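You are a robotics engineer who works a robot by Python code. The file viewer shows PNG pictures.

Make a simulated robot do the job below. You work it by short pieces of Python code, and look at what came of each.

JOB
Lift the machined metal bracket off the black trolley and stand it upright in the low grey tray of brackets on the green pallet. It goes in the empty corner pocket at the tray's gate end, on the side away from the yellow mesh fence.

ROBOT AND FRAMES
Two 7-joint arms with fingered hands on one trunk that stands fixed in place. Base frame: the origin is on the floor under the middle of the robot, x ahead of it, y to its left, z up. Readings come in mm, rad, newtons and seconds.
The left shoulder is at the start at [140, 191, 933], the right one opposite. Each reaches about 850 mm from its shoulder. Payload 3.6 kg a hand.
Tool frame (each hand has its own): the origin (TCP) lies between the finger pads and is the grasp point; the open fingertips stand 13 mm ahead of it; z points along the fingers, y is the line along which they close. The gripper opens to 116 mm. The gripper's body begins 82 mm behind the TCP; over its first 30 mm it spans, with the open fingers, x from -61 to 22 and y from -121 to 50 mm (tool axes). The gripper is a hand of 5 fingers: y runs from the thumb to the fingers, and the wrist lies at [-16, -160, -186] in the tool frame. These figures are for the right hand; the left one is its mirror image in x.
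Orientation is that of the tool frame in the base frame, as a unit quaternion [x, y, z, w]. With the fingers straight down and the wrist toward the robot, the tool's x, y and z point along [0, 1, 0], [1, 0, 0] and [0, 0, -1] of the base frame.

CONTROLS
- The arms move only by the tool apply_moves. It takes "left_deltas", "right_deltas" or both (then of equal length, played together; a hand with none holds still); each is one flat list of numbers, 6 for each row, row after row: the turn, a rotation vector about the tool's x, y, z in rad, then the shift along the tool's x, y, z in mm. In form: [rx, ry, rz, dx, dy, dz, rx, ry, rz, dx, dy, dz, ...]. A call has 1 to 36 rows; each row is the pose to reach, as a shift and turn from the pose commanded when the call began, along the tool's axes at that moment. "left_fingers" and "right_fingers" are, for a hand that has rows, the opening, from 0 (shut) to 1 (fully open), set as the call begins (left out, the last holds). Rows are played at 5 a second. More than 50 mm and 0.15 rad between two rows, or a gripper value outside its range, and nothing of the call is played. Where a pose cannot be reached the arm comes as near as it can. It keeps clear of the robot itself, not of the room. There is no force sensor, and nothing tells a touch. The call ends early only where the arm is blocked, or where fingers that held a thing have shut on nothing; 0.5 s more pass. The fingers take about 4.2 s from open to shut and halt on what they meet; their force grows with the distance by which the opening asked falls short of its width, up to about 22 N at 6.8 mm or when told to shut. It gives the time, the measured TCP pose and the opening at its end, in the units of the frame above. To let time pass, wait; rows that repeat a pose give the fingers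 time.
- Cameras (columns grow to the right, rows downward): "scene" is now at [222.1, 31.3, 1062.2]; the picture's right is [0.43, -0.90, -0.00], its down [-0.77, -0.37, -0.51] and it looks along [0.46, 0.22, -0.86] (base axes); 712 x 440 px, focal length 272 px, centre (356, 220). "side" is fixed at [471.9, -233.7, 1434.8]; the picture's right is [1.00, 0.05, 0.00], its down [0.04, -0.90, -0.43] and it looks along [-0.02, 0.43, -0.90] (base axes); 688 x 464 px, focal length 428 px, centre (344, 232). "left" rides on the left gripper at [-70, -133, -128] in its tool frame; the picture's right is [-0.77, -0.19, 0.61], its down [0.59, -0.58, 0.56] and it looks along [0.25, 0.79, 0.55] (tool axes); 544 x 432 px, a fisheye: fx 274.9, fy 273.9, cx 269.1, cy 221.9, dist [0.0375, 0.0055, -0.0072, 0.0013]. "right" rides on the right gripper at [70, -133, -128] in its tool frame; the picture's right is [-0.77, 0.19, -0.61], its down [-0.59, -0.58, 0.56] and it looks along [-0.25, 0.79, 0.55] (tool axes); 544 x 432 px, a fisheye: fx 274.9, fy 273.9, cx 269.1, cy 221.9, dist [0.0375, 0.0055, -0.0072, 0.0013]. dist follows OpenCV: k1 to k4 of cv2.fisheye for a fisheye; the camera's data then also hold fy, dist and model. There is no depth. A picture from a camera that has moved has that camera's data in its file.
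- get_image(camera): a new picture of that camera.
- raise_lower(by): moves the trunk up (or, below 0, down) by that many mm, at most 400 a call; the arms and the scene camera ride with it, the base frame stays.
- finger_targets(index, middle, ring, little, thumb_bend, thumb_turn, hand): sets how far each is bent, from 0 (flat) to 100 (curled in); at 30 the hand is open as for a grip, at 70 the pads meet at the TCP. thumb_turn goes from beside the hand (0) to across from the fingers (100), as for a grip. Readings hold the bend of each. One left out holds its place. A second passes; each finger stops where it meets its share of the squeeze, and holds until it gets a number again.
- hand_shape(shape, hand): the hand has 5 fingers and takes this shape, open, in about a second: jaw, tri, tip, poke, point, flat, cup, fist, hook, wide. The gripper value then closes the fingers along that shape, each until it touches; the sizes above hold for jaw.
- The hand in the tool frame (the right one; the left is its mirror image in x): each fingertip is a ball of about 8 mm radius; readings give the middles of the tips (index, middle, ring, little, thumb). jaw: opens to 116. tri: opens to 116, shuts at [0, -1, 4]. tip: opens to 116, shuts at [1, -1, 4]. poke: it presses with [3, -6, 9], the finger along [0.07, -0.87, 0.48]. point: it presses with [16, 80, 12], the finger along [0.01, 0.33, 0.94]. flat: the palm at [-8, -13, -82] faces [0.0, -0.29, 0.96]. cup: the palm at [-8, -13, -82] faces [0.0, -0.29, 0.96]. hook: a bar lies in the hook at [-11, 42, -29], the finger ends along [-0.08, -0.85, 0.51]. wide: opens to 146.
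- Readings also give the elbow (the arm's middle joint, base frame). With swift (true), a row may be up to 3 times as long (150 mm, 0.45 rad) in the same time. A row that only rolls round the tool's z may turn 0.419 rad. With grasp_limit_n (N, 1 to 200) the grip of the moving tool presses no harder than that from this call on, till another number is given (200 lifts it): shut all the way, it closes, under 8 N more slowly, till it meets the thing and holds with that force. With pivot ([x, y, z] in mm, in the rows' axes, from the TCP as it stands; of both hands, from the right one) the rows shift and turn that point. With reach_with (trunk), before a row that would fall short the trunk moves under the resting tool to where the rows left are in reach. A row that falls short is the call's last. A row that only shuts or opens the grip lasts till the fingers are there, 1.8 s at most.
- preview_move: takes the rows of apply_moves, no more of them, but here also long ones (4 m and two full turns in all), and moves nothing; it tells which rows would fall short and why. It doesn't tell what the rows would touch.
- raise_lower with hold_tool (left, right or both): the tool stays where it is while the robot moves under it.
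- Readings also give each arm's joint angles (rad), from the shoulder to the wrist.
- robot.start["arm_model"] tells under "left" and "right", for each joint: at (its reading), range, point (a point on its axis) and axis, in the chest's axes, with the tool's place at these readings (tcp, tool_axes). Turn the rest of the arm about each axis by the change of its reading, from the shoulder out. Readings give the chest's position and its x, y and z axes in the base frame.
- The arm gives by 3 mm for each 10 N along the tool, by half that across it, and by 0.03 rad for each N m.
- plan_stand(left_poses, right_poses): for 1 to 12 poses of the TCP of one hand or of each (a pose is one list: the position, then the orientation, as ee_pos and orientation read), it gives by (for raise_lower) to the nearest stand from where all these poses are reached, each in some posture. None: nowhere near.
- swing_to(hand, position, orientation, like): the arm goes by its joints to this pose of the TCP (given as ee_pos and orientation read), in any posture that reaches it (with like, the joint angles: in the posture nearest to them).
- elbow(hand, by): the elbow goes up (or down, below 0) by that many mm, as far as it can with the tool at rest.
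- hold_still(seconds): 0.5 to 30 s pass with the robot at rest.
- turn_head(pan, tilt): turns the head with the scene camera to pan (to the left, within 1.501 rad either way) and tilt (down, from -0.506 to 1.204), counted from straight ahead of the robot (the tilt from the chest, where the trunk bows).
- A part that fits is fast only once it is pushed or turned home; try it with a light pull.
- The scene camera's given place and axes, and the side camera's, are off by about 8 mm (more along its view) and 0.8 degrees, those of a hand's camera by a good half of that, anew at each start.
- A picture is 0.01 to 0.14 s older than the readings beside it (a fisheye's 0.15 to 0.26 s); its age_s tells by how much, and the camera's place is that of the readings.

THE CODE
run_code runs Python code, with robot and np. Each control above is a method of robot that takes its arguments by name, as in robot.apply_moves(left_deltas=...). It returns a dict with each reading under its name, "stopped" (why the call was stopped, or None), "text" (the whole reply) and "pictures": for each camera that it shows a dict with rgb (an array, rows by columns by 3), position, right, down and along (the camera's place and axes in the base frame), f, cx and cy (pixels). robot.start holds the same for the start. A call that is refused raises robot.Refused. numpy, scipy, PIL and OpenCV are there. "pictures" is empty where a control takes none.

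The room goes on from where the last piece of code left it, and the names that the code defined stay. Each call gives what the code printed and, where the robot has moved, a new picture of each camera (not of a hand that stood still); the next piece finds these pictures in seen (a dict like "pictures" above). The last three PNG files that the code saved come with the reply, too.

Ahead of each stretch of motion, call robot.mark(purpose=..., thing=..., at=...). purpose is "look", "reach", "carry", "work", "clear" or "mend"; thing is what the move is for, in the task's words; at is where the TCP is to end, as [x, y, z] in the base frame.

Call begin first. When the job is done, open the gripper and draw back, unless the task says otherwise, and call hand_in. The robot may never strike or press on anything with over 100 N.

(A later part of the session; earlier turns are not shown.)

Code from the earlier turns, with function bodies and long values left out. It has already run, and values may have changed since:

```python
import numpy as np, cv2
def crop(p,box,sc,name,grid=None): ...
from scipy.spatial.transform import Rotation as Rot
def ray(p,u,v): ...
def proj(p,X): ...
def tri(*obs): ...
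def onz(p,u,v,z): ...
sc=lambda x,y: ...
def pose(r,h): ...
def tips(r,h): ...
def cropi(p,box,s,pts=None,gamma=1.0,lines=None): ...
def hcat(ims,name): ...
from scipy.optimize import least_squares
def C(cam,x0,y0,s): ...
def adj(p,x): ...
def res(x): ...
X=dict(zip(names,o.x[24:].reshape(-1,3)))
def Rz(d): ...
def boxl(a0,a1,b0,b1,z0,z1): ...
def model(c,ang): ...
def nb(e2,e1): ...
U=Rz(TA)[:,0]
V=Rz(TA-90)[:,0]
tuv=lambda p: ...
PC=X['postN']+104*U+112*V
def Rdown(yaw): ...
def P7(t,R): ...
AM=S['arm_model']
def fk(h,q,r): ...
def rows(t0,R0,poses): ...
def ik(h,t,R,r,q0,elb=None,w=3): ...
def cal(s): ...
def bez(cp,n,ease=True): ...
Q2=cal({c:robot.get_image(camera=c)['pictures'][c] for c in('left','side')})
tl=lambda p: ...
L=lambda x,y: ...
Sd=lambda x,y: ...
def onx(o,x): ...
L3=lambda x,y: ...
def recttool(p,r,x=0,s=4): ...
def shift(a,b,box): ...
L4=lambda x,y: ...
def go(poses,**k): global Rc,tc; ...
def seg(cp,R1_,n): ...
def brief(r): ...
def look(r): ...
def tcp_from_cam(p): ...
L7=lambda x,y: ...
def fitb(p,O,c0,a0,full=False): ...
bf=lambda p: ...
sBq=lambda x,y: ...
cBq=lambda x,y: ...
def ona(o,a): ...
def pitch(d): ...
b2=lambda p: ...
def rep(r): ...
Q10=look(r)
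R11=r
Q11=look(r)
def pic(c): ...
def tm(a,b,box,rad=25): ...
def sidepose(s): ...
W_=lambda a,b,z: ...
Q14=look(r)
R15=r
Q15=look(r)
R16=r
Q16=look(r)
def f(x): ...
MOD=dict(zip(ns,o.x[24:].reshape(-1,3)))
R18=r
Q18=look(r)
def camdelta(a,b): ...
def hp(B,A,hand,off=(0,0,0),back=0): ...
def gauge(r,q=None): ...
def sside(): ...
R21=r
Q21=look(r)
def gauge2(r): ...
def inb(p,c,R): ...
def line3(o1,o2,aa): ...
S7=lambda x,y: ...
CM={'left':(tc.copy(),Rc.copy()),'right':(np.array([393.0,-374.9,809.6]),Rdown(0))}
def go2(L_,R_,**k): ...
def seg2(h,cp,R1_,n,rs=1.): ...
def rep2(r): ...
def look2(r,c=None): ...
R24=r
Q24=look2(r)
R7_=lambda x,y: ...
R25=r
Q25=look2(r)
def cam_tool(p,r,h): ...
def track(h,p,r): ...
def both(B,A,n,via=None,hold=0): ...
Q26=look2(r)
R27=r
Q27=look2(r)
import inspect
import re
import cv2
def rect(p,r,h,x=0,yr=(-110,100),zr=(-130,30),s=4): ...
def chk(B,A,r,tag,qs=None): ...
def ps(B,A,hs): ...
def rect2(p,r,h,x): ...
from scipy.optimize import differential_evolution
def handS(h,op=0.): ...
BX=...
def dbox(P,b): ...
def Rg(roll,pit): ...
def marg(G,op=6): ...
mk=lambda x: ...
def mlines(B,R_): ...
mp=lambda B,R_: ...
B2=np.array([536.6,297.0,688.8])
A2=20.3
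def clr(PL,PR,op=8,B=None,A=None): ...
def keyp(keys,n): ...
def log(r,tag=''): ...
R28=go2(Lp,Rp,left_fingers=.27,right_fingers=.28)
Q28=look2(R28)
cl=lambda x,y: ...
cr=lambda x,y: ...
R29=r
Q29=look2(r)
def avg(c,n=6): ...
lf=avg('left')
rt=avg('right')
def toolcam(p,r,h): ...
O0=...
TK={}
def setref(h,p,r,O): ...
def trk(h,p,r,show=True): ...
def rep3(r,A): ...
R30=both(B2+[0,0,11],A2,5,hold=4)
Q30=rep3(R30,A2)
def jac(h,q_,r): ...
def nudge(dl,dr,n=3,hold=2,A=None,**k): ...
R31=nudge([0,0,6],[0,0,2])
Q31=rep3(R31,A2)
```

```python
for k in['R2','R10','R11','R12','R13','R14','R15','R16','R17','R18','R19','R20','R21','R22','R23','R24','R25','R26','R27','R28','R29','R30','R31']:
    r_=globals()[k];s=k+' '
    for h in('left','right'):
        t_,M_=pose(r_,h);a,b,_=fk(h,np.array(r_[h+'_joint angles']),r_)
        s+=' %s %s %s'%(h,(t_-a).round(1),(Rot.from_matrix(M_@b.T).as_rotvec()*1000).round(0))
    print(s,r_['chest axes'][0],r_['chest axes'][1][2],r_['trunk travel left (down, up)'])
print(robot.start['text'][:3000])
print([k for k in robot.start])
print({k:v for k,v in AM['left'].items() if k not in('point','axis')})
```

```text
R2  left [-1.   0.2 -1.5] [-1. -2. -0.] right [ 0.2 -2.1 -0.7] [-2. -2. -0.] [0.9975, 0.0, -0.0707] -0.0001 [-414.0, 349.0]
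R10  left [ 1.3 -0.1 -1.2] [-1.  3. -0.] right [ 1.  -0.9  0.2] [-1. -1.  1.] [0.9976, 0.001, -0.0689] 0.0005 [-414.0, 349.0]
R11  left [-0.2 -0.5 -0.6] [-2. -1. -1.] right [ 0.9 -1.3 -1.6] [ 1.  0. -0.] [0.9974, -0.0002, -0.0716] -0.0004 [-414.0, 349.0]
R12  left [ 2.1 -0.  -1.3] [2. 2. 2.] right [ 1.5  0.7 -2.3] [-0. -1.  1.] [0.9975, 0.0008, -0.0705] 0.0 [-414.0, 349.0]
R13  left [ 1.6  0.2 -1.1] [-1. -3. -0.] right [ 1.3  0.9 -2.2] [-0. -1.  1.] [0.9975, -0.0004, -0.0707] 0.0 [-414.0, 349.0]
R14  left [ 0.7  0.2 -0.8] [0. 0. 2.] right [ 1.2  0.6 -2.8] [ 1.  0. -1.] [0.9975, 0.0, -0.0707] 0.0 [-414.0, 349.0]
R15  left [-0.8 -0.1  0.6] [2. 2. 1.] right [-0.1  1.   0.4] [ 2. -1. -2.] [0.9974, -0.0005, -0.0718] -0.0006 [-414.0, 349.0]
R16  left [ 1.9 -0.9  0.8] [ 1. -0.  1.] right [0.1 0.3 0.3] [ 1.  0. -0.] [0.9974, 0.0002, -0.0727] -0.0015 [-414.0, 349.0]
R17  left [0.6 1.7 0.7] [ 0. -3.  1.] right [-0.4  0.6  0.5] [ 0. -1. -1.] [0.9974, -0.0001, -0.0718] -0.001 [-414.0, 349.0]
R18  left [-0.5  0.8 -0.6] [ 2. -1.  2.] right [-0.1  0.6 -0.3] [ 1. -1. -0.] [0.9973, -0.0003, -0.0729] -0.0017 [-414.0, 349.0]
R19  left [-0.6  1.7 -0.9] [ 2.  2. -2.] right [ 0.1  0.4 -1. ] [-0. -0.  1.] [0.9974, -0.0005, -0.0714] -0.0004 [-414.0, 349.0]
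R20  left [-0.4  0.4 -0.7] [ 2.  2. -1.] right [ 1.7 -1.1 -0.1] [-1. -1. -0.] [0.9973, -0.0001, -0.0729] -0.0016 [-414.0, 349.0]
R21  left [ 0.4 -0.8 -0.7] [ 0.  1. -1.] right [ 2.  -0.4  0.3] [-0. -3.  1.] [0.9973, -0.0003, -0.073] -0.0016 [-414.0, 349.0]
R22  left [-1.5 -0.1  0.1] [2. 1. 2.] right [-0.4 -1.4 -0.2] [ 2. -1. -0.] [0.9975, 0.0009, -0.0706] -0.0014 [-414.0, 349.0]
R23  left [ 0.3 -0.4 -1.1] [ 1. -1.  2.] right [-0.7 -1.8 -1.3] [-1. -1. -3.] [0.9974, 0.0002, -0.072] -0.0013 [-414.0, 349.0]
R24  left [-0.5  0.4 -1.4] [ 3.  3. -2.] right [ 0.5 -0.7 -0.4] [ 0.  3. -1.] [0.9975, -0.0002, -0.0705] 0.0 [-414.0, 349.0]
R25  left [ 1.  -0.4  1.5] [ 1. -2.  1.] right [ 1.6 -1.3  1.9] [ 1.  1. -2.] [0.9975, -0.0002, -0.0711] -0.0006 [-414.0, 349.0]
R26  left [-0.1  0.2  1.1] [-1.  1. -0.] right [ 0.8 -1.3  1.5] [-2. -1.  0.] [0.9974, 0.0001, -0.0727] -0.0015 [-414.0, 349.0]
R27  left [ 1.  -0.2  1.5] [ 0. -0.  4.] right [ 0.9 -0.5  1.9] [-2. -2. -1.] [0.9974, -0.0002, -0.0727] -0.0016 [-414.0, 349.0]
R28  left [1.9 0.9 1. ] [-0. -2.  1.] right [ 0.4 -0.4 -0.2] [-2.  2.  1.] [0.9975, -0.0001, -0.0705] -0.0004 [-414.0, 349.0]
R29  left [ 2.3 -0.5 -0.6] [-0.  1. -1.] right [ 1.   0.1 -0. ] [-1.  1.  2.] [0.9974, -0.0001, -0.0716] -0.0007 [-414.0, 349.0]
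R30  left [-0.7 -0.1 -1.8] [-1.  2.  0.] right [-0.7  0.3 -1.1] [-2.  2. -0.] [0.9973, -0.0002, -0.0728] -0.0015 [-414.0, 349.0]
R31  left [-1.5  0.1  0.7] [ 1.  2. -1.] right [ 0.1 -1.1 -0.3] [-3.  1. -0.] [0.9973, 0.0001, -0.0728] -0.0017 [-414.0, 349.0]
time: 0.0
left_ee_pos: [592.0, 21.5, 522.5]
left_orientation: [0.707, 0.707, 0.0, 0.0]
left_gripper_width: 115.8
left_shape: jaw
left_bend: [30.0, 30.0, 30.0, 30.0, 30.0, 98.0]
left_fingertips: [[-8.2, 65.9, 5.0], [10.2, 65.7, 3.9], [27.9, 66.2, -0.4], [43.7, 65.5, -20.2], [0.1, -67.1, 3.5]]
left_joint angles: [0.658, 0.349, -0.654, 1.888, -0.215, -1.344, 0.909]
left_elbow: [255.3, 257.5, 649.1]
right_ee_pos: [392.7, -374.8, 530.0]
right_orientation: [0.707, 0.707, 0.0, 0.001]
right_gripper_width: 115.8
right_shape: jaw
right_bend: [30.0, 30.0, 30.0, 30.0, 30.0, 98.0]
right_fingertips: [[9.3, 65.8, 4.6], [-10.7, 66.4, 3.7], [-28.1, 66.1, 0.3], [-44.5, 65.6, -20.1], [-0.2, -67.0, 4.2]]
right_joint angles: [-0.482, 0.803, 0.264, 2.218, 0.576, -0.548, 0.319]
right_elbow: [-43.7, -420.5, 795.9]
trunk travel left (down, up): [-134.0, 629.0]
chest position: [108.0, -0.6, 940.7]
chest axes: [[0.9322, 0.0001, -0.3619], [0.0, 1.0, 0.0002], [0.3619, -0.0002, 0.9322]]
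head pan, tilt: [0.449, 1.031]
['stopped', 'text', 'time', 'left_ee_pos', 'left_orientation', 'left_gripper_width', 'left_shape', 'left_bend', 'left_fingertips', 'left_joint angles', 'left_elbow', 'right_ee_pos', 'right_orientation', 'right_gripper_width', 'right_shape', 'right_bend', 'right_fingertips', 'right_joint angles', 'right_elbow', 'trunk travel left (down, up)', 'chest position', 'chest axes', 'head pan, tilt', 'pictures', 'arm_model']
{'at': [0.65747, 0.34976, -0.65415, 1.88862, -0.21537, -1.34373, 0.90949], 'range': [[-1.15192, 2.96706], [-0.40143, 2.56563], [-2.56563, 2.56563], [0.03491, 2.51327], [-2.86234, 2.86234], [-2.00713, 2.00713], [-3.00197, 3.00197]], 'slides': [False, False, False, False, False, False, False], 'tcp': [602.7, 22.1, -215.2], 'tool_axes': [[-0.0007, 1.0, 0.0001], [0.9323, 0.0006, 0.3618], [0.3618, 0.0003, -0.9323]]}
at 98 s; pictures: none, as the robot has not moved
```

```python
cl3=lambda x,y:np.array([180+x/3,150+y/3]);cr3=lambda x,y:np.array([110+(x-840)/3,150+y/3])
for n,Qx,Rx,pp in(('28',Q28,R28,[(cl(778,905),cr(853,482)),(cl(618,945),cr(728,582))]),('29',Q29,R29,[(cl(705,1065),cr(853,535)),(cl(563,985),cr(733,590))]),('31',Q31,R31,[(cl3(522,742),cr3(1412,368)),(cl3(408,690),cr3(1328,385))])):
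    t_,M_=pose(Rx,'right')
    print(n,[((tri((Qx['left'],*a),(Qx['right'],*b))[0]-t_)@M_).round(1).tolist() for a,b in pp],Rx['right_fingertips'][4])
hcat([cropi(Qx['right'],(240,170,360,330),5,tips(Rx,'right'),.7) for Qx,Rx in((Q28,R28),(Q29,R29),(Q31,R31))],'a.png')
hcat([cropi(Qx['left'],(190,170,310,330),4,tips(Rx,'left'),.7) for Qx,Rx in((Q24,R24),(Q25,R25),(Q27,R27),(Q31,R31))],'b.png')
hcat([cropi(Qx['left'],(190,170,310,330),4,tips(Rx,'left'),.7) for Qx,Rx in((Q15,R15),(Q16,R16),(Q18,R18),(Q21,R21))],'c.png')
import linecache
ks=sorted([k for k in linecache.cache if k.startswith('code')],key=lambda k:int(k[4:]));print(ks)
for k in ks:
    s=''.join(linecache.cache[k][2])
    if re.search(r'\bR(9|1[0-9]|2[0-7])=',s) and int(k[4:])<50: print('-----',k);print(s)
```

```text
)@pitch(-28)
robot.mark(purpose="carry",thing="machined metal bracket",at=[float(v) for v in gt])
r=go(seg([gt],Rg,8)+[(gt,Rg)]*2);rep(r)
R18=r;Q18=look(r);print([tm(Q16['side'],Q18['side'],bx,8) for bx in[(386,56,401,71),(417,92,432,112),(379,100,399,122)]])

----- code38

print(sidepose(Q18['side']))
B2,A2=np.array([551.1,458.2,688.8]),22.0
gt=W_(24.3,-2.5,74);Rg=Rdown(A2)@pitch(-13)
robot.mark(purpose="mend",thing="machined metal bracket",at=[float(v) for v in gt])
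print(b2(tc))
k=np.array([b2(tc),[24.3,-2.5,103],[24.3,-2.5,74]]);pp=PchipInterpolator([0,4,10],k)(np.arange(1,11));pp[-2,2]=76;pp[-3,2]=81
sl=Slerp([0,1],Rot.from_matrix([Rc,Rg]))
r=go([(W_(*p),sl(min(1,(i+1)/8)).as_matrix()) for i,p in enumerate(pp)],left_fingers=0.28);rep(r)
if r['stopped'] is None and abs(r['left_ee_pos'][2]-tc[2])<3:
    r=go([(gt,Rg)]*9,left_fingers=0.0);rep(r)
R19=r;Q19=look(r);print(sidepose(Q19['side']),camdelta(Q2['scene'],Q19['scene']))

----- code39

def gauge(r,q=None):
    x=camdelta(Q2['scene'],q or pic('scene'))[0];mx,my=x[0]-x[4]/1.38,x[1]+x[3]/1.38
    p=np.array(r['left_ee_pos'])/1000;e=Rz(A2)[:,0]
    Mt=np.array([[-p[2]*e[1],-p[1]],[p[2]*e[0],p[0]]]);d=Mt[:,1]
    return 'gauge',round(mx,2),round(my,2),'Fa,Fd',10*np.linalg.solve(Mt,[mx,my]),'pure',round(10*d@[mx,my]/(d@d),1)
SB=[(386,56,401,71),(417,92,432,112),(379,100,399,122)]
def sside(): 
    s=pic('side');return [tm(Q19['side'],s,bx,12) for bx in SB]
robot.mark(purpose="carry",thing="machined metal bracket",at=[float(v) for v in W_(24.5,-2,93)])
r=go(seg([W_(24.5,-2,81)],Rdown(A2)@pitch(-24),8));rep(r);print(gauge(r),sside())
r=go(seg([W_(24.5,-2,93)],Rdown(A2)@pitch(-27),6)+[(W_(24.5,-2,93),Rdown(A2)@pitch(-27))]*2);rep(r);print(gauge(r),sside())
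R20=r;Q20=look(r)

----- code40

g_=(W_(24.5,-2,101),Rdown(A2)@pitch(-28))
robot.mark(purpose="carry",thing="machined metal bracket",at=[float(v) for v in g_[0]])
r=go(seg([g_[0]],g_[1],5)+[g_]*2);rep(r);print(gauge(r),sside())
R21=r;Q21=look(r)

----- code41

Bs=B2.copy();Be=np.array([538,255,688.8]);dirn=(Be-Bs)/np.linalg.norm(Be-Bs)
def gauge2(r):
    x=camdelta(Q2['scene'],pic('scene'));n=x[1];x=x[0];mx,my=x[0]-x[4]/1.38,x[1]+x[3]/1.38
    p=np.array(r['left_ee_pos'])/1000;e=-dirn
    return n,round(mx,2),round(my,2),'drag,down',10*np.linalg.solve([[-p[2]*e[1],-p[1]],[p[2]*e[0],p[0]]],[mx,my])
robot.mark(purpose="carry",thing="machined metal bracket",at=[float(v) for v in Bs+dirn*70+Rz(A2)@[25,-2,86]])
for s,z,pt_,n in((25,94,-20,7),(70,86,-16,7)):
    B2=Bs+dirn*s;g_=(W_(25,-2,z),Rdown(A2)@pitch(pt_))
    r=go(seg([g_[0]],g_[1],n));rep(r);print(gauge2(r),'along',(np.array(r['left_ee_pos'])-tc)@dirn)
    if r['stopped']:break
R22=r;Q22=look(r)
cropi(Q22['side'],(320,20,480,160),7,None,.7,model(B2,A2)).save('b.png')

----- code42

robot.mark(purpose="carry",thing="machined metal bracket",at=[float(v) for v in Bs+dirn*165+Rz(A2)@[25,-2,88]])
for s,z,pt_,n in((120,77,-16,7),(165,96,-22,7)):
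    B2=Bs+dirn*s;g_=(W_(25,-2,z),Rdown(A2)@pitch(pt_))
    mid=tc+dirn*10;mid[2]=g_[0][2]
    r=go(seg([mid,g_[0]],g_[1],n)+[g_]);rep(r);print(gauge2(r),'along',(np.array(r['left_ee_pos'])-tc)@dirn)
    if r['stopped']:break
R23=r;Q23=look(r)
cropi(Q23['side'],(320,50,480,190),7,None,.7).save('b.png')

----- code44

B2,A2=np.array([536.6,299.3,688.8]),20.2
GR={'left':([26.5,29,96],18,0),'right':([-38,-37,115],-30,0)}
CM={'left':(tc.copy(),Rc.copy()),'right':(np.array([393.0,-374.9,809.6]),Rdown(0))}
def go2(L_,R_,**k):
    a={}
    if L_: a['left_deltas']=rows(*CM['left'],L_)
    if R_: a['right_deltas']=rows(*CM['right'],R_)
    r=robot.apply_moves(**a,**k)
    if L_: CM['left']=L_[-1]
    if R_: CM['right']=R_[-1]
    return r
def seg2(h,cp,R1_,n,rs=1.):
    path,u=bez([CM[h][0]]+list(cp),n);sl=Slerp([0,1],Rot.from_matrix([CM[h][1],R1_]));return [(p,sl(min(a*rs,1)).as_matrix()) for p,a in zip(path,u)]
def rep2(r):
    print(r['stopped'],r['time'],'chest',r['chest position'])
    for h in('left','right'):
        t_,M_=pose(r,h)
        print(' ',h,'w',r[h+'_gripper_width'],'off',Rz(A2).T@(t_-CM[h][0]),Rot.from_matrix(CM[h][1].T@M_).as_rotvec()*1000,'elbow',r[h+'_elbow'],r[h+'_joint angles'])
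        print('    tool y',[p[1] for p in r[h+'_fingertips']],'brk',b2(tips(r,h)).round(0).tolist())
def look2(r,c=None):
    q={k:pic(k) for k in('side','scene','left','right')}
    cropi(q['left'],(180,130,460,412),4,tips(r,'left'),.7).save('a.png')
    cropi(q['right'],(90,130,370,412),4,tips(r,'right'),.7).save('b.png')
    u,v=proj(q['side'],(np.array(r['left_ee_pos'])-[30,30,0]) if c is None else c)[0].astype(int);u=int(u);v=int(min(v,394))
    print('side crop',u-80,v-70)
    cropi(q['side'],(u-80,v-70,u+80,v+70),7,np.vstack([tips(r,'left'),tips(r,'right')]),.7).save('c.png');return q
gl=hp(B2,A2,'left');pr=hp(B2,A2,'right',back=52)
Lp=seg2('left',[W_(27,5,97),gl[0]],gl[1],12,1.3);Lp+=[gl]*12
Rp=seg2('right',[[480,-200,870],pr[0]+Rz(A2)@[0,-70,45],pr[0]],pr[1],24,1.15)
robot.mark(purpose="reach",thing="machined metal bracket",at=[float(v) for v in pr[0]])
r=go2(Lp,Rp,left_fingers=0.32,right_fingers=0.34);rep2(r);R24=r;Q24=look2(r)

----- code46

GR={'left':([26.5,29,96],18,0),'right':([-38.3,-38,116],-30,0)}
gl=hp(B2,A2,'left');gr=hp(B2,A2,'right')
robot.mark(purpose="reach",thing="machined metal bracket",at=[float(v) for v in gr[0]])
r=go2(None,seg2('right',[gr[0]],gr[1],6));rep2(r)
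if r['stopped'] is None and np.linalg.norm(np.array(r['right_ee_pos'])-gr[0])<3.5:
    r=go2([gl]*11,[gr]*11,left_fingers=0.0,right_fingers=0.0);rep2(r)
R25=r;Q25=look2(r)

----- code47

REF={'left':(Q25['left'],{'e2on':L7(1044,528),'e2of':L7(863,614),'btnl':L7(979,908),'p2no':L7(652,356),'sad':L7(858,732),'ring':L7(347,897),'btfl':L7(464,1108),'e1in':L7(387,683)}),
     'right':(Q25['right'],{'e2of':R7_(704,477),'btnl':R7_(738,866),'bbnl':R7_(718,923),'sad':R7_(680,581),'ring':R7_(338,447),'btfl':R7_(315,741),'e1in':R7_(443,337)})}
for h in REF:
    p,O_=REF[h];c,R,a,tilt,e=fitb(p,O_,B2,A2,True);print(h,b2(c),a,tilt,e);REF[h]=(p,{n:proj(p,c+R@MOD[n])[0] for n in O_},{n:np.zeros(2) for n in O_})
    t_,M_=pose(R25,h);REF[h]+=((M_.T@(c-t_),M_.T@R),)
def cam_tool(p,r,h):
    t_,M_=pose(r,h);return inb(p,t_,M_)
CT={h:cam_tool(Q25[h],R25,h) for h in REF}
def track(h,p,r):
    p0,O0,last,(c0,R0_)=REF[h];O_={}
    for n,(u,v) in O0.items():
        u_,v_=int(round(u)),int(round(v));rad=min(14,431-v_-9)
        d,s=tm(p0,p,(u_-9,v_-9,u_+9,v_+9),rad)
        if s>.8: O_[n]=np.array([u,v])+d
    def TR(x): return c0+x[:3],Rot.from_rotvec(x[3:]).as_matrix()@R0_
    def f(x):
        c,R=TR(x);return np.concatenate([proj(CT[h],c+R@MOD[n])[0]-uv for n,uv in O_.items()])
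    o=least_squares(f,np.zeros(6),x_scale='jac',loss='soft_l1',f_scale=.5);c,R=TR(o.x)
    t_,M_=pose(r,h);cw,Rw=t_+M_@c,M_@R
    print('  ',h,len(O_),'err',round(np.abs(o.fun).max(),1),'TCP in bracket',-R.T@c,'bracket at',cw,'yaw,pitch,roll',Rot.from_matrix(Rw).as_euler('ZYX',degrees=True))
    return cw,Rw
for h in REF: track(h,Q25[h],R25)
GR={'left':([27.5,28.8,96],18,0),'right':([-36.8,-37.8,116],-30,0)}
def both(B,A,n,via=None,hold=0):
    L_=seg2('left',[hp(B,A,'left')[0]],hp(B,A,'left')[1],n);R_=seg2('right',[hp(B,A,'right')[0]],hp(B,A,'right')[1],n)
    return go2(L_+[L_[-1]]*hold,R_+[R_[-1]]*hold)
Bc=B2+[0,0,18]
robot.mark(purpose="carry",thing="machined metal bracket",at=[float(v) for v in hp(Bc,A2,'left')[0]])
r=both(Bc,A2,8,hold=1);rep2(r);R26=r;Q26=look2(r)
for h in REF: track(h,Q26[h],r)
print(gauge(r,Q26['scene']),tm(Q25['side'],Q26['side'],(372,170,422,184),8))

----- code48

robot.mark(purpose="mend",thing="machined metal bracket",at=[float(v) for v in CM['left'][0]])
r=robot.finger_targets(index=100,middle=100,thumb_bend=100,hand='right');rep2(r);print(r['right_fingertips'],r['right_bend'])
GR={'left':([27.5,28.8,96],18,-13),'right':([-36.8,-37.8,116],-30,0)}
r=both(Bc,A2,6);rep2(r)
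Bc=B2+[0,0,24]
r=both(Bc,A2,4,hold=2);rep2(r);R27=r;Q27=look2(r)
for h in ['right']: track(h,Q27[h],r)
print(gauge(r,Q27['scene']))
at 98 s; pictures: a.png, b.png, c.png
```

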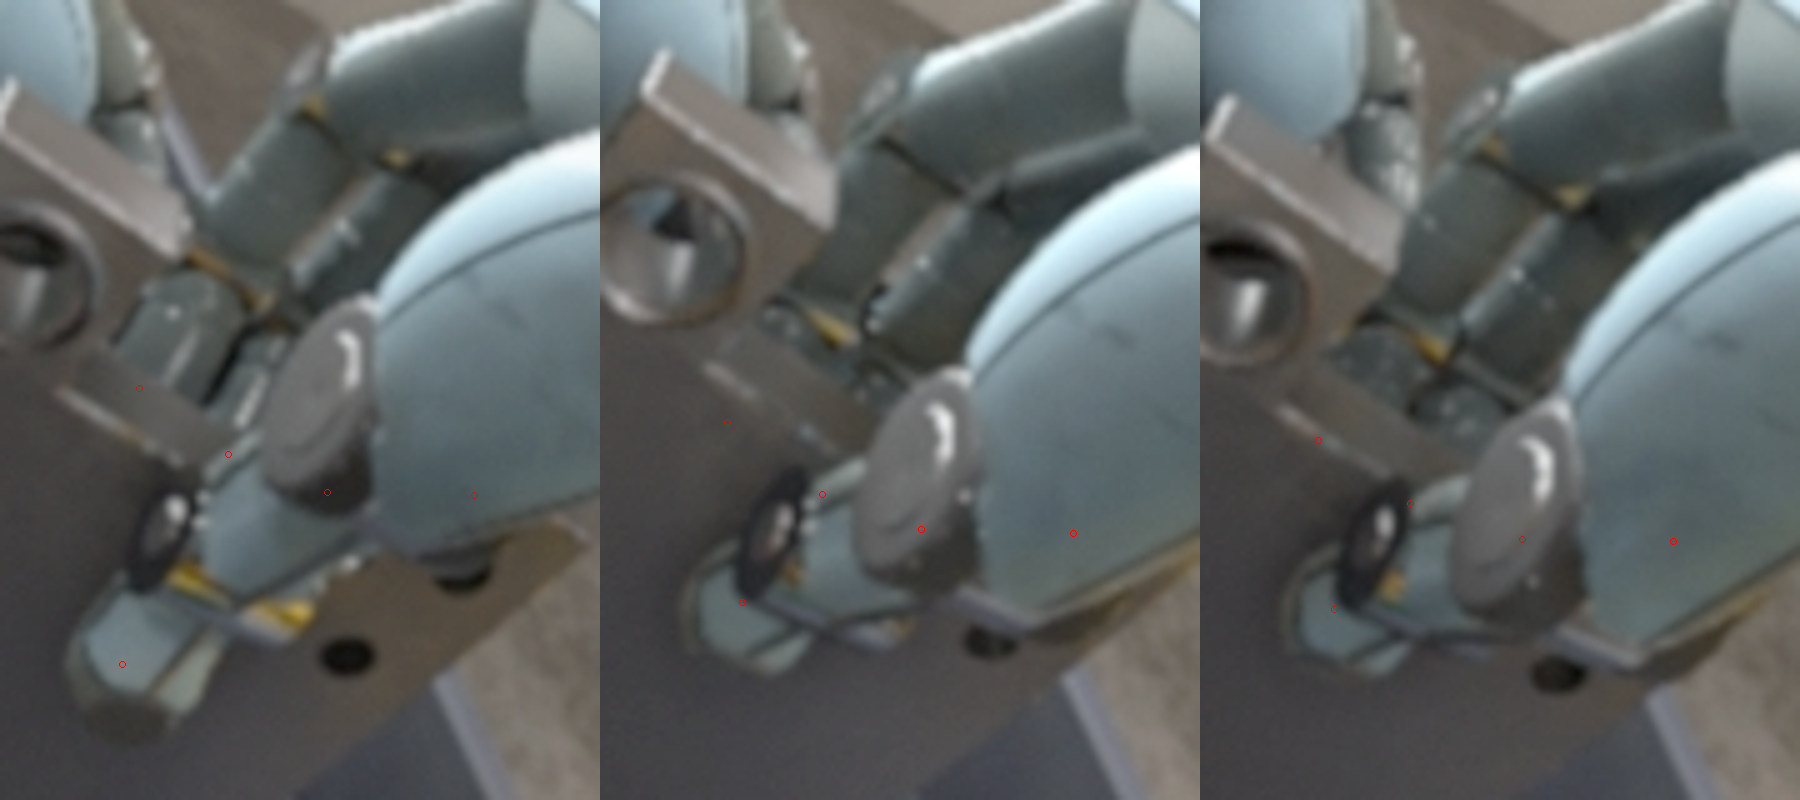

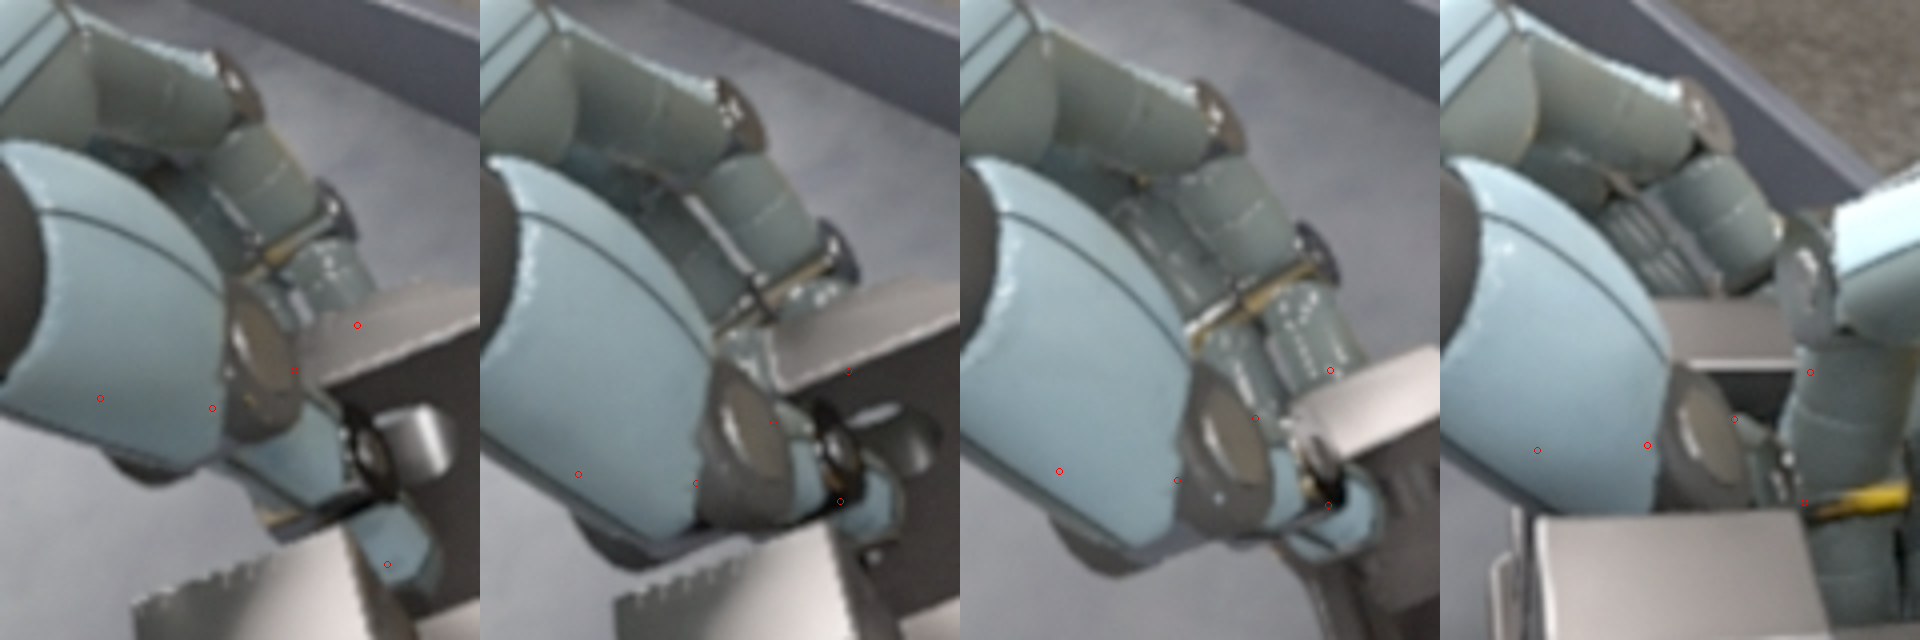

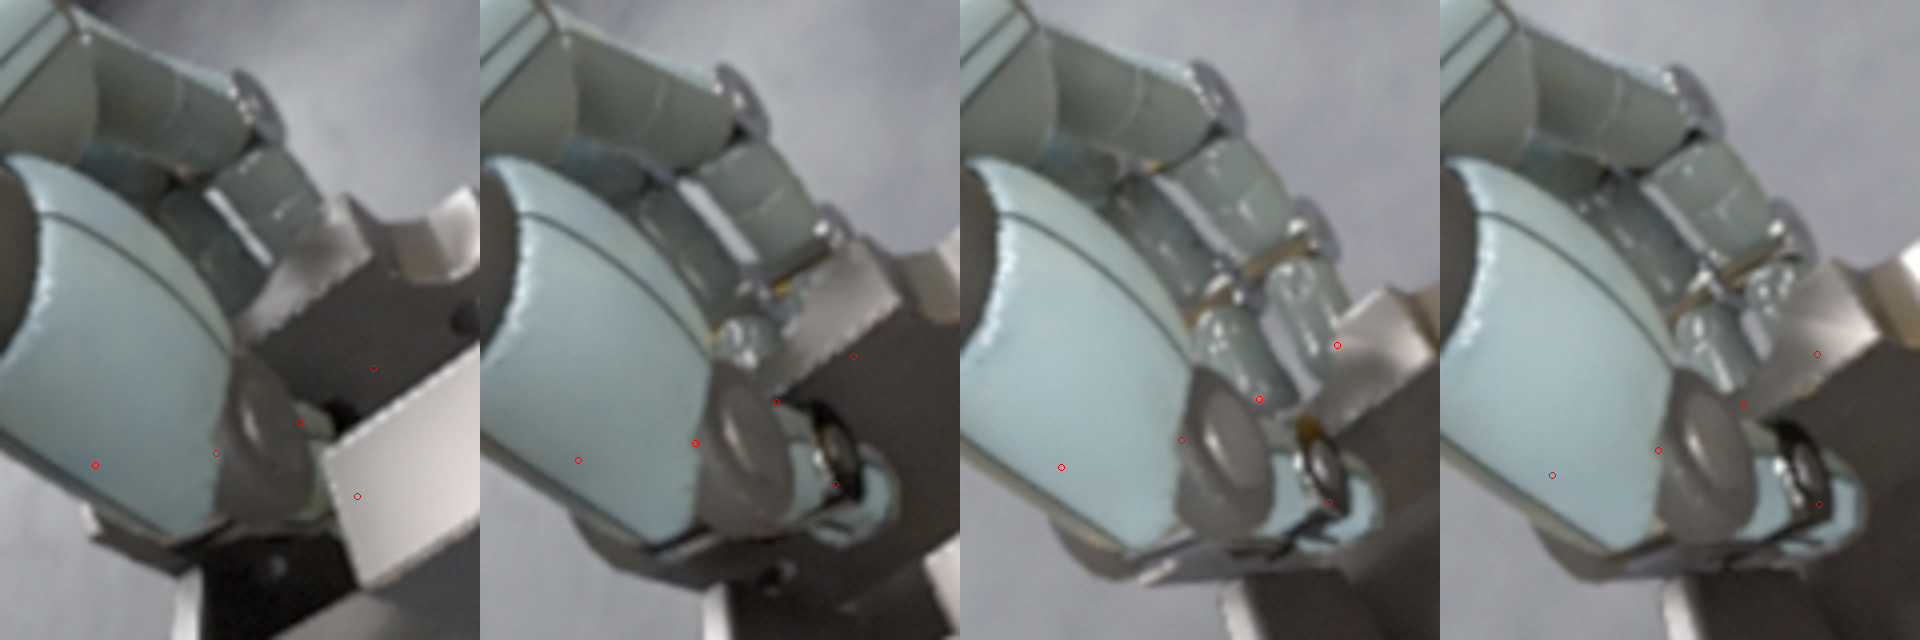

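```python
for n,Qx,Rx,pp in(('28',Q28,R28,[(cl(778,905),cr(853,482)),(cl(618,945),cr(728,582))]),('29',Q29,R29,[(cl(705,1065),cr(853,535)),(cl(563,985),cr(733,590))]),('31',Q31,R31,[(cl3(522,742),cr3(1412,368)),(cl3(408,690),cr3(1328,385))])):
    t_,M_=pose(Rx,'right')
    print(n,[((tri((Qx['left'],*a),(Qx['right'],*b))[0]-t_)@M_).round(1).tolist() for a,b in pp],Rx['right_fingertips'][4])
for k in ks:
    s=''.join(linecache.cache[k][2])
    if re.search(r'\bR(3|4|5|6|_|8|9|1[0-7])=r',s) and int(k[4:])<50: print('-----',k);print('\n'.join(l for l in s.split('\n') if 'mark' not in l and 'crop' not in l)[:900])
```

```text
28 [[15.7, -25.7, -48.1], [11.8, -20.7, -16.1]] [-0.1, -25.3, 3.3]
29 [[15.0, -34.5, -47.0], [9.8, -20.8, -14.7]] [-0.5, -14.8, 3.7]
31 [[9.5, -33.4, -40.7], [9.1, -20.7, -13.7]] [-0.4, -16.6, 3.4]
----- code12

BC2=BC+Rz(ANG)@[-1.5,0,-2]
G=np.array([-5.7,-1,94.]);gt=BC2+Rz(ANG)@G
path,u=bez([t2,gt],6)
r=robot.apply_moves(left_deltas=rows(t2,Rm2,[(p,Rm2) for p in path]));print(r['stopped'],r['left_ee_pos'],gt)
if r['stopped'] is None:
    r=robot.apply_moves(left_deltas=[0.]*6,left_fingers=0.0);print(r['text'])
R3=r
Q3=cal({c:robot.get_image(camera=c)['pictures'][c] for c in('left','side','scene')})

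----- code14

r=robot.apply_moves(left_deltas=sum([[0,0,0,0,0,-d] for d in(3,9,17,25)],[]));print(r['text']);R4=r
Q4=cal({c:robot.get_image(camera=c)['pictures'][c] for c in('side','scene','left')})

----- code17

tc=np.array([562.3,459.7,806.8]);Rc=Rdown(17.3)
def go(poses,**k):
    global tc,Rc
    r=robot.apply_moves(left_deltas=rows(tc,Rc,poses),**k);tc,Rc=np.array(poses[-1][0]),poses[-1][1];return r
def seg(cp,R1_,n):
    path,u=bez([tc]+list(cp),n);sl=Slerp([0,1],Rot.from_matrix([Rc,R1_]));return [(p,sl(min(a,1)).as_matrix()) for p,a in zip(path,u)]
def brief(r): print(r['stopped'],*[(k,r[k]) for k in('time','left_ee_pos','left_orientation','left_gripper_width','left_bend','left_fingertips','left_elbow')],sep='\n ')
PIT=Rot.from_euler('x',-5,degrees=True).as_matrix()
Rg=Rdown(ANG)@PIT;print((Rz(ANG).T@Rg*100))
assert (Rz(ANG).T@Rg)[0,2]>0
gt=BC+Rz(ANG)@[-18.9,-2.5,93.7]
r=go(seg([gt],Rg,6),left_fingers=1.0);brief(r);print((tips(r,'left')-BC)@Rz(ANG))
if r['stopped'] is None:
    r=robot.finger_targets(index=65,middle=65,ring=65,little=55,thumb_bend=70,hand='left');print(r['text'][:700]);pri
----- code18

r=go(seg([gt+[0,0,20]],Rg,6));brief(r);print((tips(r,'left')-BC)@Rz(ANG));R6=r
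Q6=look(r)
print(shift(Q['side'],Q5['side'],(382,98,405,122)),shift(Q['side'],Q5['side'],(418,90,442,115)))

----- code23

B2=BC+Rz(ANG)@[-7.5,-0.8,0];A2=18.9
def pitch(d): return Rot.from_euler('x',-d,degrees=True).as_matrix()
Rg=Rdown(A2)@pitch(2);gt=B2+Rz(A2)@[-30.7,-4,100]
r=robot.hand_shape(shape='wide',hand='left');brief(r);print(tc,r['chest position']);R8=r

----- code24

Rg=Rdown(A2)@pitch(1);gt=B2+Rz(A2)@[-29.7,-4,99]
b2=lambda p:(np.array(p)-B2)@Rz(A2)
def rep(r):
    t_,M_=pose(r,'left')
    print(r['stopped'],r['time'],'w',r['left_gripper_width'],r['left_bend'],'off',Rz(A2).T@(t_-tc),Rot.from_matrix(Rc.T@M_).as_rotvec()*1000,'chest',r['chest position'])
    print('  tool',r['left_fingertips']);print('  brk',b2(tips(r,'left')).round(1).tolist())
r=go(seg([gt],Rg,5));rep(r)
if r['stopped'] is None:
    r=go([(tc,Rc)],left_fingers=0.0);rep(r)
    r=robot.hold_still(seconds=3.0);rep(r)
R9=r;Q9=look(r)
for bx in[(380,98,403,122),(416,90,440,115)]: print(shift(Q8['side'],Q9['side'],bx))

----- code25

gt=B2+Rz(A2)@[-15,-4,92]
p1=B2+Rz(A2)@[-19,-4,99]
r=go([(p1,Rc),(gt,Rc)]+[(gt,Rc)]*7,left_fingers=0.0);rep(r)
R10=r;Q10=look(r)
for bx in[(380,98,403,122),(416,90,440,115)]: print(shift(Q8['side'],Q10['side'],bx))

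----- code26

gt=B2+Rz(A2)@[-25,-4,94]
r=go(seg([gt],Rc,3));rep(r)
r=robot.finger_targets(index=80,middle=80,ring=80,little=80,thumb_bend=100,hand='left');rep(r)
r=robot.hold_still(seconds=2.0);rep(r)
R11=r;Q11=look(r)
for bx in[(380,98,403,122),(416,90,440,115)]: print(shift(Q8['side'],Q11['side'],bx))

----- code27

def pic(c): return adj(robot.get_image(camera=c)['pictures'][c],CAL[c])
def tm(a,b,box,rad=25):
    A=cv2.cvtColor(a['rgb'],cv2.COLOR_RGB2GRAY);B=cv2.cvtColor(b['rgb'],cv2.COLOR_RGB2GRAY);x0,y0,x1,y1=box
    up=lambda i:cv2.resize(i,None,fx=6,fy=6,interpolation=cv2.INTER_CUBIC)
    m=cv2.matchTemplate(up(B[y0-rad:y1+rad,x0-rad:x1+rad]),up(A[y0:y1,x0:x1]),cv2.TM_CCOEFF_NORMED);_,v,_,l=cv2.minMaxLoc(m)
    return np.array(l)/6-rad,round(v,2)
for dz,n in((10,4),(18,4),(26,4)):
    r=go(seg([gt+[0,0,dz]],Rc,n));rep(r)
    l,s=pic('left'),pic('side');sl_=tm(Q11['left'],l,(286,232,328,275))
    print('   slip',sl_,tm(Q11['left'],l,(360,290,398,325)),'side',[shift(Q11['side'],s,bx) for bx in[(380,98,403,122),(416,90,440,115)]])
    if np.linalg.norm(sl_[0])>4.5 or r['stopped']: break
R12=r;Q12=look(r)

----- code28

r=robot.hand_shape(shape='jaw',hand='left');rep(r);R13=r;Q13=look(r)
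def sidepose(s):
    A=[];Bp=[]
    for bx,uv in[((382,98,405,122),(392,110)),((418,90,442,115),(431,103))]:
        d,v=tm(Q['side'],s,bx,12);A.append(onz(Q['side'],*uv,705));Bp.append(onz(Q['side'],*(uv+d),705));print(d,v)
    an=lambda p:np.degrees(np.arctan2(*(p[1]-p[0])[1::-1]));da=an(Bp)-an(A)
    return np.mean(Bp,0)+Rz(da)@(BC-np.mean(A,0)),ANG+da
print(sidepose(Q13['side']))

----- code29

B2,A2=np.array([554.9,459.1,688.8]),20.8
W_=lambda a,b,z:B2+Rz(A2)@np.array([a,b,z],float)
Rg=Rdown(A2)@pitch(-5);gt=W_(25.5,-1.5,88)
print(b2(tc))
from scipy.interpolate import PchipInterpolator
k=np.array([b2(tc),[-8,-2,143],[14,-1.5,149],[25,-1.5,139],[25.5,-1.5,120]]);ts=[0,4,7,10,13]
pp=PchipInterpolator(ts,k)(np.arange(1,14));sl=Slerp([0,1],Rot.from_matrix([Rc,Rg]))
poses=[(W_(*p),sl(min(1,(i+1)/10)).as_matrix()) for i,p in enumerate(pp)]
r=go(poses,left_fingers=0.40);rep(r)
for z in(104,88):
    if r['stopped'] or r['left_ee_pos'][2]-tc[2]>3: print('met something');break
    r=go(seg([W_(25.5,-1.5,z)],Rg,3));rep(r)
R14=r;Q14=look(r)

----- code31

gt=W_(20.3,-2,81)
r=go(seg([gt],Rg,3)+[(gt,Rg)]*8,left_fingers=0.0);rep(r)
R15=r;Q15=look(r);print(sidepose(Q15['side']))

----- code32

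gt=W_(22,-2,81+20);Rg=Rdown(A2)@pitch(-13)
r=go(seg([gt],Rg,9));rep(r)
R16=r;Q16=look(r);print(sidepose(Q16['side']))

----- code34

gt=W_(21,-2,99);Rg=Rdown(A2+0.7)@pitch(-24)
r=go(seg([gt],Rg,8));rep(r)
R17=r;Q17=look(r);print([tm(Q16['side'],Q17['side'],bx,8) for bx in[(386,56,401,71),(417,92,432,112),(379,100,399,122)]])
at 98 s; pictures: none, as the robot has not moved
```

```python
BX['base']=(-48,44,-51,51,0,32);BX['step']=(34.8,46,-46.5,46.5,32,52)
def handG(h,yf,yt):
    yf=np.broadcast_to(yf,4);F=[]
    for y,(x0,x1,dz,sc) in zip(yf,((9,11,0,1),(-10,-10,-1.5,1),(-28,-31,-5,1),(-44,-50,-24,.8))):
        I=lambda v:np.interp(y,[12,24,52,60,66,80],v)
        dip=np.array([I([32,41,59,63,67,76]),I([-5,-8,-13,-18,-21,-28])]);pip=np.array([I([44,48,52,55,56,58]),I([-36,-39,-43,-47,-50,-55])]);tip=np.array([y,I([4,5,7,6.5,5,-3])])
        if sc<1: dip=tip+(dip-tip)*.75-[2,0];pip=tip+(pip-tip)*.8-[10,0]
        F.append([(x0,tip[0],tip[1]+dz,8),(x0*.7+x1*.3,dip[0],dip[1]+dz,8.7),(x1,pip[0],pip[1]+dz,10.2),(x1,14 if sc==1 else 5,-90,11)])
    I=lambda v:np.interp(yt,[-67,-38,-25,-14],v)
    F.append([(0,yt,I([3.5,8,4,3]),8),(0,I([-59,-37.5,-24,-22]),I([-21,-18,-17,-16]),9),(0,I([-42,-37,-31,-36]),-47,12),(2,-35,-63,15.5),(2,-35,-85,17)])
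    F+=[[(x,10,-92,12),(x*.9,-60,-110,14),(-16+.3*(x+16),-115,-125,20)] for x in(10,-10,-30,-48)]
    F+=[[(-16,-130,-135,35),(-16,-160,-186,52)],[(72,-141,-133,23),(66,-150,-150,10),(10,-140,-140,10)]]
    out=[];lab=[]
    for i,f in enumerate(F):
        f=np.array(f,float)
        for j,(a,b) in enumerate(zip(f,f[1:])):
            for s in np.linspace(0,1,5): out.append(a+(b-a)*s);lab.append((i,j+s))
    out=np.array(out)
    if h=='left': out[:,0]*=-1
    return out,np.array(lab)
def across(h,b,z,roll,spl,pit,yi):
    sg=1 if h=='left' else -1;R_=Rz(-sg*spl)@Rg(sg*roll,pit)
    return np.array([41.5,b,z])-R_@[-sg*9,yi,6.5],R_
def closed(h,p,R_):
    sg=-1 if h=='left' else 1
    ys=[(a-p[0]-R_[0,0]*sg*x-R_[0,2]*z)/R_[0,1] for x,z,a in((9,6.5,41.5),(-10,5,41.5),(-28,2,41.5),(0,8,-53))]
    return ys[:3]+[67],ys[3]
def clr2(G,st,extra={}):
    W={};m=[]
    for h in G:
        p,R_=G[h];s,lab=handG(h,*st[h]);P_=p+s[:,:3]@R_.T;W[h]=(P_,s[:,3],lab)
        d={k:dbox(P_,b)-s[:,3] for k,b in {**BX,**extra}.items()};k=min(d,key=lambda k:d[k].min());m.append('%s %s %s %.1f'%(h,k,lab[d[k].argmin()],d[k].min()))
    D=np.linalg.norm(W['left'][0][:,None]-W['right'][0][None],axis=2)-W['left'][1][:,None]-W['right'][1][None]
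    i,j=np.unravel_index(D.argmin(),D.shape);m.append('hh %s %s %.1f'%(W['left'][2][i],W['right'][2][j],D.min()))
    m.append('cam %.1f'%min(D[W['left'][2][:,0]==10].min(),D[:,W['right'][2][:,0]==10].min()));return m,W
TB={'W1':(55,78,224,240,258,402),'W2':(127,155,224,240,258,402),'Wp':(55,155,224,320,258,378),'E':(205,300,55,160,258,402),'rimu':(0,25,0,400,258,297),'rimv':(0,400,0,26,258,297),'post':(0,50,0,48,258,299),'divu':(174,186,0,400,258,297)}
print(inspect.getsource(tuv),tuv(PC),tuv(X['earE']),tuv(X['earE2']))
def trayclr(W,Bp,A):
    o=[]
    for h in W:
        Pw=Bp+W[h][0]@Rz(A).T;T_=np.c_[(Pw[:,:2]-[502.5,-43.3])@U[:2],(Pw[:,:2]-[502.5,-43.3])@V[:2],Pw[:,2]]
        d={k:dbox(T_,b)-W[h][1] for k,b in TB.items()};k=min(d,key=lambda k:d[k].min());o.append('%s %s %s %.1f'%(h,k,W[h][2][d[k].argmin()],d[k].min()))
    return o
uv2=lambda u,v,z=257.7:np.r_[np.array([502.5,-43.3])+u*U[:2]+v*V[:2],z]
for GA in({'left':across('left',9,89,33,10,1.5,60),'right':across('right',-7,96,17,11,2.5,61)},{'left':across('left',9,89,38,7,1.5,60),'right':across('right',-7,96,21,8,2.5,61)}):
    st={h:closed(h,*GA[h]) for h in GA};print(st);m,W=clr2(GA,st);print(m)
    for h in W:
        P_,r_,lab=W[h];print(h,GA[h][0],P_[lab[:,1]==0][:5].round().tolist())
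        d=np.min([dbox(P_,b) for b in BX.values()],0)-r_
        for i in(0,1,2,4): print('   ',i,d[lab[:,0]==i][[0,2,4,6,7,8,9,12,14]].round(1))
    for v in(112,100): print(v,trayclr(W,uv2(106,v),-42))
```

```text
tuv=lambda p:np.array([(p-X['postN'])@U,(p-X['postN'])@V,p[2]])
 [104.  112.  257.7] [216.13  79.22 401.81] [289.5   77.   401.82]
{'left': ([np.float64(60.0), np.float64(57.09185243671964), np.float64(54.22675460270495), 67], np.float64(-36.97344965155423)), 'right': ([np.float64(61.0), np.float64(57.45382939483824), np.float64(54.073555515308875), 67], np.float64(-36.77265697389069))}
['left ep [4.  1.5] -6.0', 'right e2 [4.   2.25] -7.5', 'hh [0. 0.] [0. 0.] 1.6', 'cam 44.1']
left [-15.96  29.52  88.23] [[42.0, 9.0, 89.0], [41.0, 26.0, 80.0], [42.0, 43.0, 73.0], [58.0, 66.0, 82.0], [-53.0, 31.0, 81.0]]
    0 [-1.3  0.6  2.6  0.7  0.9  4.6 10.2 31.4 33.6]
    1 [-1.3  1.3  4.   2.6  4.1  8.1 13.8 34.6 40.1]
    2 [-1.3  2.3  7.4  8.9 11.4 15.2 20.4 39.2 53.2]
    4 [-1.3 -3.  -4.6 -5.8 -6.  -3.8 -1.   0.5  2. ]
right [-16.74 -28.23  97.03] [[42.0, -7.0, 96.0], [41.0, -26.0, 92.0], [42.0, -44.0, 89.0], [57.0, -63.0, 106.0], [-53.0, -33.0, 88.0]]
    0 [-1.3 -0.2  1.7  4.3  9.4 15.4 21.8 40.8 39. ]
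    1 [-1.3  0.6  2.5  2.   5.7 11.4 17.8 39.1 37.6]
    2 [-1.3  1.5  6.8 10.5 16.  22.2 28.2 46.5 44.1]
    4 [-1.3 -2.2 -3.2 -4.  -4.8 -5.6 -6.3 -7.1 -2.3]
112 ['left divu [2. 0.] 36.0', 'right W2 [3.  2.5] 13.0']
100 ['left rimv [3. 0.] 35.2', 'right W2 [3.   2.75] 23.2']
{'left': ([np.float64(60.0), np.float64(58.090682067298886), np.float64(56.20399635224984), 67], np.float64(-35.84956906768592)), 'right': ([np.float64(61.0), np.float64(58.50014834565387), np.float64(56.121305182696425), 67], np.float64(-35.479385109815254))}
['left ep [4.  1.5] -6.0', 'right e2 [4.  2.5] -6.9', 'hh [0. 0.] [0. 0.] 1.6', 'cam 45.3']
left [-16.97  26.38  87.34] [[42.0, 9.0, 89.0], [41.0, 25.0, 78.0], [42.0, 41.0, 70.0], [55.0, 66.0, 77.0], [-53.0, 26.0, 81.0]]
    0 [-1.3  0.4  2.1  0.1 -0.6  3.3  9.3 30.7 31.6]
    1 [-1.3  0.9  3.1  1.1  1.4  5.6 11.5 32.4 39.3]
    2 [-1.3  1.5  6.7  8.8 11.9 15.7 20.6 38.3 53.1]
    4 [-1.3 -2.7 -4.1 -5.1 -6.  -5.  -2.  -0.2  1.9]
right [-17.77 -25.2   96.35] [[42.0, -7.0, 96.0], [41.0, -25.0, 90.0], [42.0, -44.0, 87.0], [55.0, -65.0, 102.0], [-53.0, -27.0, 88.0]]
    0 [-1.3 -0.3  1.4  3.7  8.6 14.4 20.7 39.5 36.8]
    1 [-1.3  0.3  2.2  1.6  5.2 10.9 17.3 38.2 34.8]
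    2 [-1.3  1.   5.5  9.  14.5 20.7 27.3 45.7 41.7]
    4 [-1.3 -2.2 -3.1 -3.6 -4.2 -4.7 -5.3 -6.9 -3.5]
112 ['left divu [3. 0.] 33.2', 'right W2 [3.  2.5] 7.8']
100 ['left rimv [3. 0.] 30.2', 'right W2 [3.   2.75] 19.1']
at 98 s; pictures: none, as the robot has not moved
```

```python
BXs={k:BX[k] for k in('ep','e1','e2','p2','p2t','step')}
def sc(h,x,show=False):
    sg=1 if h=='left' else -1
    g=across(h,sg*x[0],*x[1:]);st=closed(h,*g);s,lab=handG(h,*st);P_=g[0]+s[:,:3]@g[1].T
    d=np.min([dbox(P_,b) for b in BXs.values()],0)-s[:,3];T=P_[lab[:,1]==0][[0,1,2,4]]
    m={'shank':d[(lab[:,1]>=1)&(lab[:,1]<1.9)].min()+2.3,'far':d[(lab[:,1]>1.9)|(lab[:,0]>4)].min(),
       'edge':(np.array([46.5,46.5,46.5,45])-np.abs(T[:,1])).min(),'top':((np.r_[np.where(np.abs(T[:3,1])<30,116,102),120]-T[:,2]).min()-10)/3}
    Pw=uv2(106,104)+P_@Rz(-42).T;T_=np.c_[(Pw[:,:2]-[502.5,-43.3])@U[:2],(Pw[:,:2]-[502.5,-43.3])@V[:2],Pw[:,2]]
    m['tray']=(min((dbox(T_,b)-s[:,3]).min() for b in TB.values())-12)/2
    if show:
        print(h,x.round(1),np.round(st[0],1),round(st[1],1),{k:round(float(v),1) for k,v in m.items()},T.round().tolist(),'wrist',(g[0]+g[1]@[sg*16,-160,-186]).round())
        for i in(0,1,2,4): print('   ',i,d[lab[:,0]==i][[0,2,4,6,7,8,9,12,14]].round(1))
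    return min(m.values())
GA={}
for h,bd in(('left',[(9.5,14),(75,100),(20,40),(0,14),(-5,15),(52,65)]),('right',[(7.5,14),(80,102),(10,32),(0,16),(-5,15),(52,65)])):
    o=differential_evolution(lambda x:-sc(h,x),bd,seed=1,maxiter=40,popsize=8,polish=False);sc(h,o.x,True);GA[h]=across(h,o.x[0]*(1 if h=='left' else -1),*o.x[1:])
print(clr2(GA,{h:closed(h,*GA[h]) for h in GA})[0])
for h,bd in(('left',[(15,20),(70,100),(30,60),(0,14),(-5,20),(52,65)]),('right',[(0,6),(80,102),(-3,12),(-5,10),(-5,15),(52,65)])):
    o=differential_evolution(lambda x:-sc(h,x),bd,seed=1,maxiter=40,popsize=8,polish=False);sc(h,o.x,True);GA[h]=across(h,o.x[0]*(1 if h=='left' else -1),*o.x[1:])
print(clr2(GA,{h:closed(h,*GA[h]) for h in GA})[0])
```

```text
left [11.9 83.6 39.9 14.  -1.  61.1] [61.1 57.2 53.2 67. ] -38.1 {'shank': 2.2, 'far': 10.1, 'edge': 2.2, 'top': 7.4, 'tray': 5.8} [[42.0, 12.0, 84.0], [41.0, 28.0, 72.0], [42.0, 44.0, 63.0], [-53.0, 43.0, 78.0]] wrist [-135.  205.  218.]
    0 [-1.3  1.8  4.8  3.5  3.2  5.3 10.1 31.8 43.9]
    1 [-1.3  2.4  6.2  5.2  5.   7.1 11.7 32.1 55. ]
    2 [-1.3  3.9 10.5 13.1 16.6 20.5 24.8 40.6 62.4]
    4 [-1.3 -4.2 -0.1  3.4  7.1 10.8 14.5 16.7 18.9]
right [ 7.7 96.2 22.3  1.3  5.5 64. ] [64.  63.7 63.6 67. ] -31.2 {'shank': 1.5, 'far': 1.5, 'edge': 2.3, 'top': 1.5, 'tray': 1.5} [[41.0, -8.0, 97.0], [41.0, -26.0, 91.0], [41.0, -44.0, 88.0], [-53.0, -15.0, 85.0]] wrist [-198. -101.  244.]
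    0 [-1.4 -2.  -0.8  2.9  8.7 15.  21.2 30.3 28.6]
    1 [-1.4 -2.  -0.8  0.7  6.2 12.6 19.1 27.7 23.3]
    2 [-1.4 -1.3  4.8 10.1 16.4 23.  29.6 33.3 28.9]
    4 [-1.1 -1.  -0.8 -0.1  0.6  1.4  2.1  1.7  1.9]
['left ep [4.  0.5] -4.2', 'right p2t [0.   0.75] -2.3', 'hh [0. 0.] [0. 0.] 8.2', 'cam 61.7']
left [15.1 93.  53.4 13.7  1.3 60.2] [60.2 57.2 54.1 67. ] -37.7 {'shank': 4.3, 'far': 17.0, 'edge': 4.3, 'top': 4.3, 'tray': 4.4} [[42.0, 15.0, 93.0], [41.0, 28.0, 79.0], [42.0, 42.0, 66.0], [-53.0, 41.0, 84.0]] wrist [-137.  229.  185.]
    0 [-1.3  1.8  5.1  6.2  9.3 13.5 18.5 38.4 54.6]
    1 [-1.3  2.4  6.1  5.8  7.8 11.7 17.  38.1 62.3]
    2 [-1.3  3.5 10.8 14.4 19.  24.1 29.5 46.9 68.3]
    4 [-1.3 -4.2  2.   6.8 11.7 16.7 21.6 25.3 29.1]
right [ 0.  91.8 11.5 -2.6  3.4 56.5] [56.5 57.5 58.5 67. ] -38.0 {'shank': 0.9, 'far': 1.1, 'edge': 9.2, 'top': 0.9, 'tray': 13.8} [[42.0, 0.0, 92.0], [42.0, -19.0, 89.0], [41.0, -37.0, 89.0], [-53.0, -3.0, 83.0]] wrist [-189.  -50.  262.]
    0 [-1.3 -0.   1.2  0.1  3.9  9.8 16.4 37.1 36.4]
    1 [-1.3 -0.3  0.7 -1.4  1.8  7.6 14.2 34.  30.7]
    2 [-1.3 -0.6  4.9  6.5  9.7 14.8 20.8 33.5 27. ]
    4 [-1.3 -1.2 -1.  -1.4 -1.4  2.1  4.1  1.6  1.5]
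['left ep [4.  0.5] -4.2', 'right p2t [1.   1.25] -1.4', 'hh [0. 0.] [0. 0.] -0.8', 'cam 43.5']
at 98 s; pictures: none, as the robot has not moved
```

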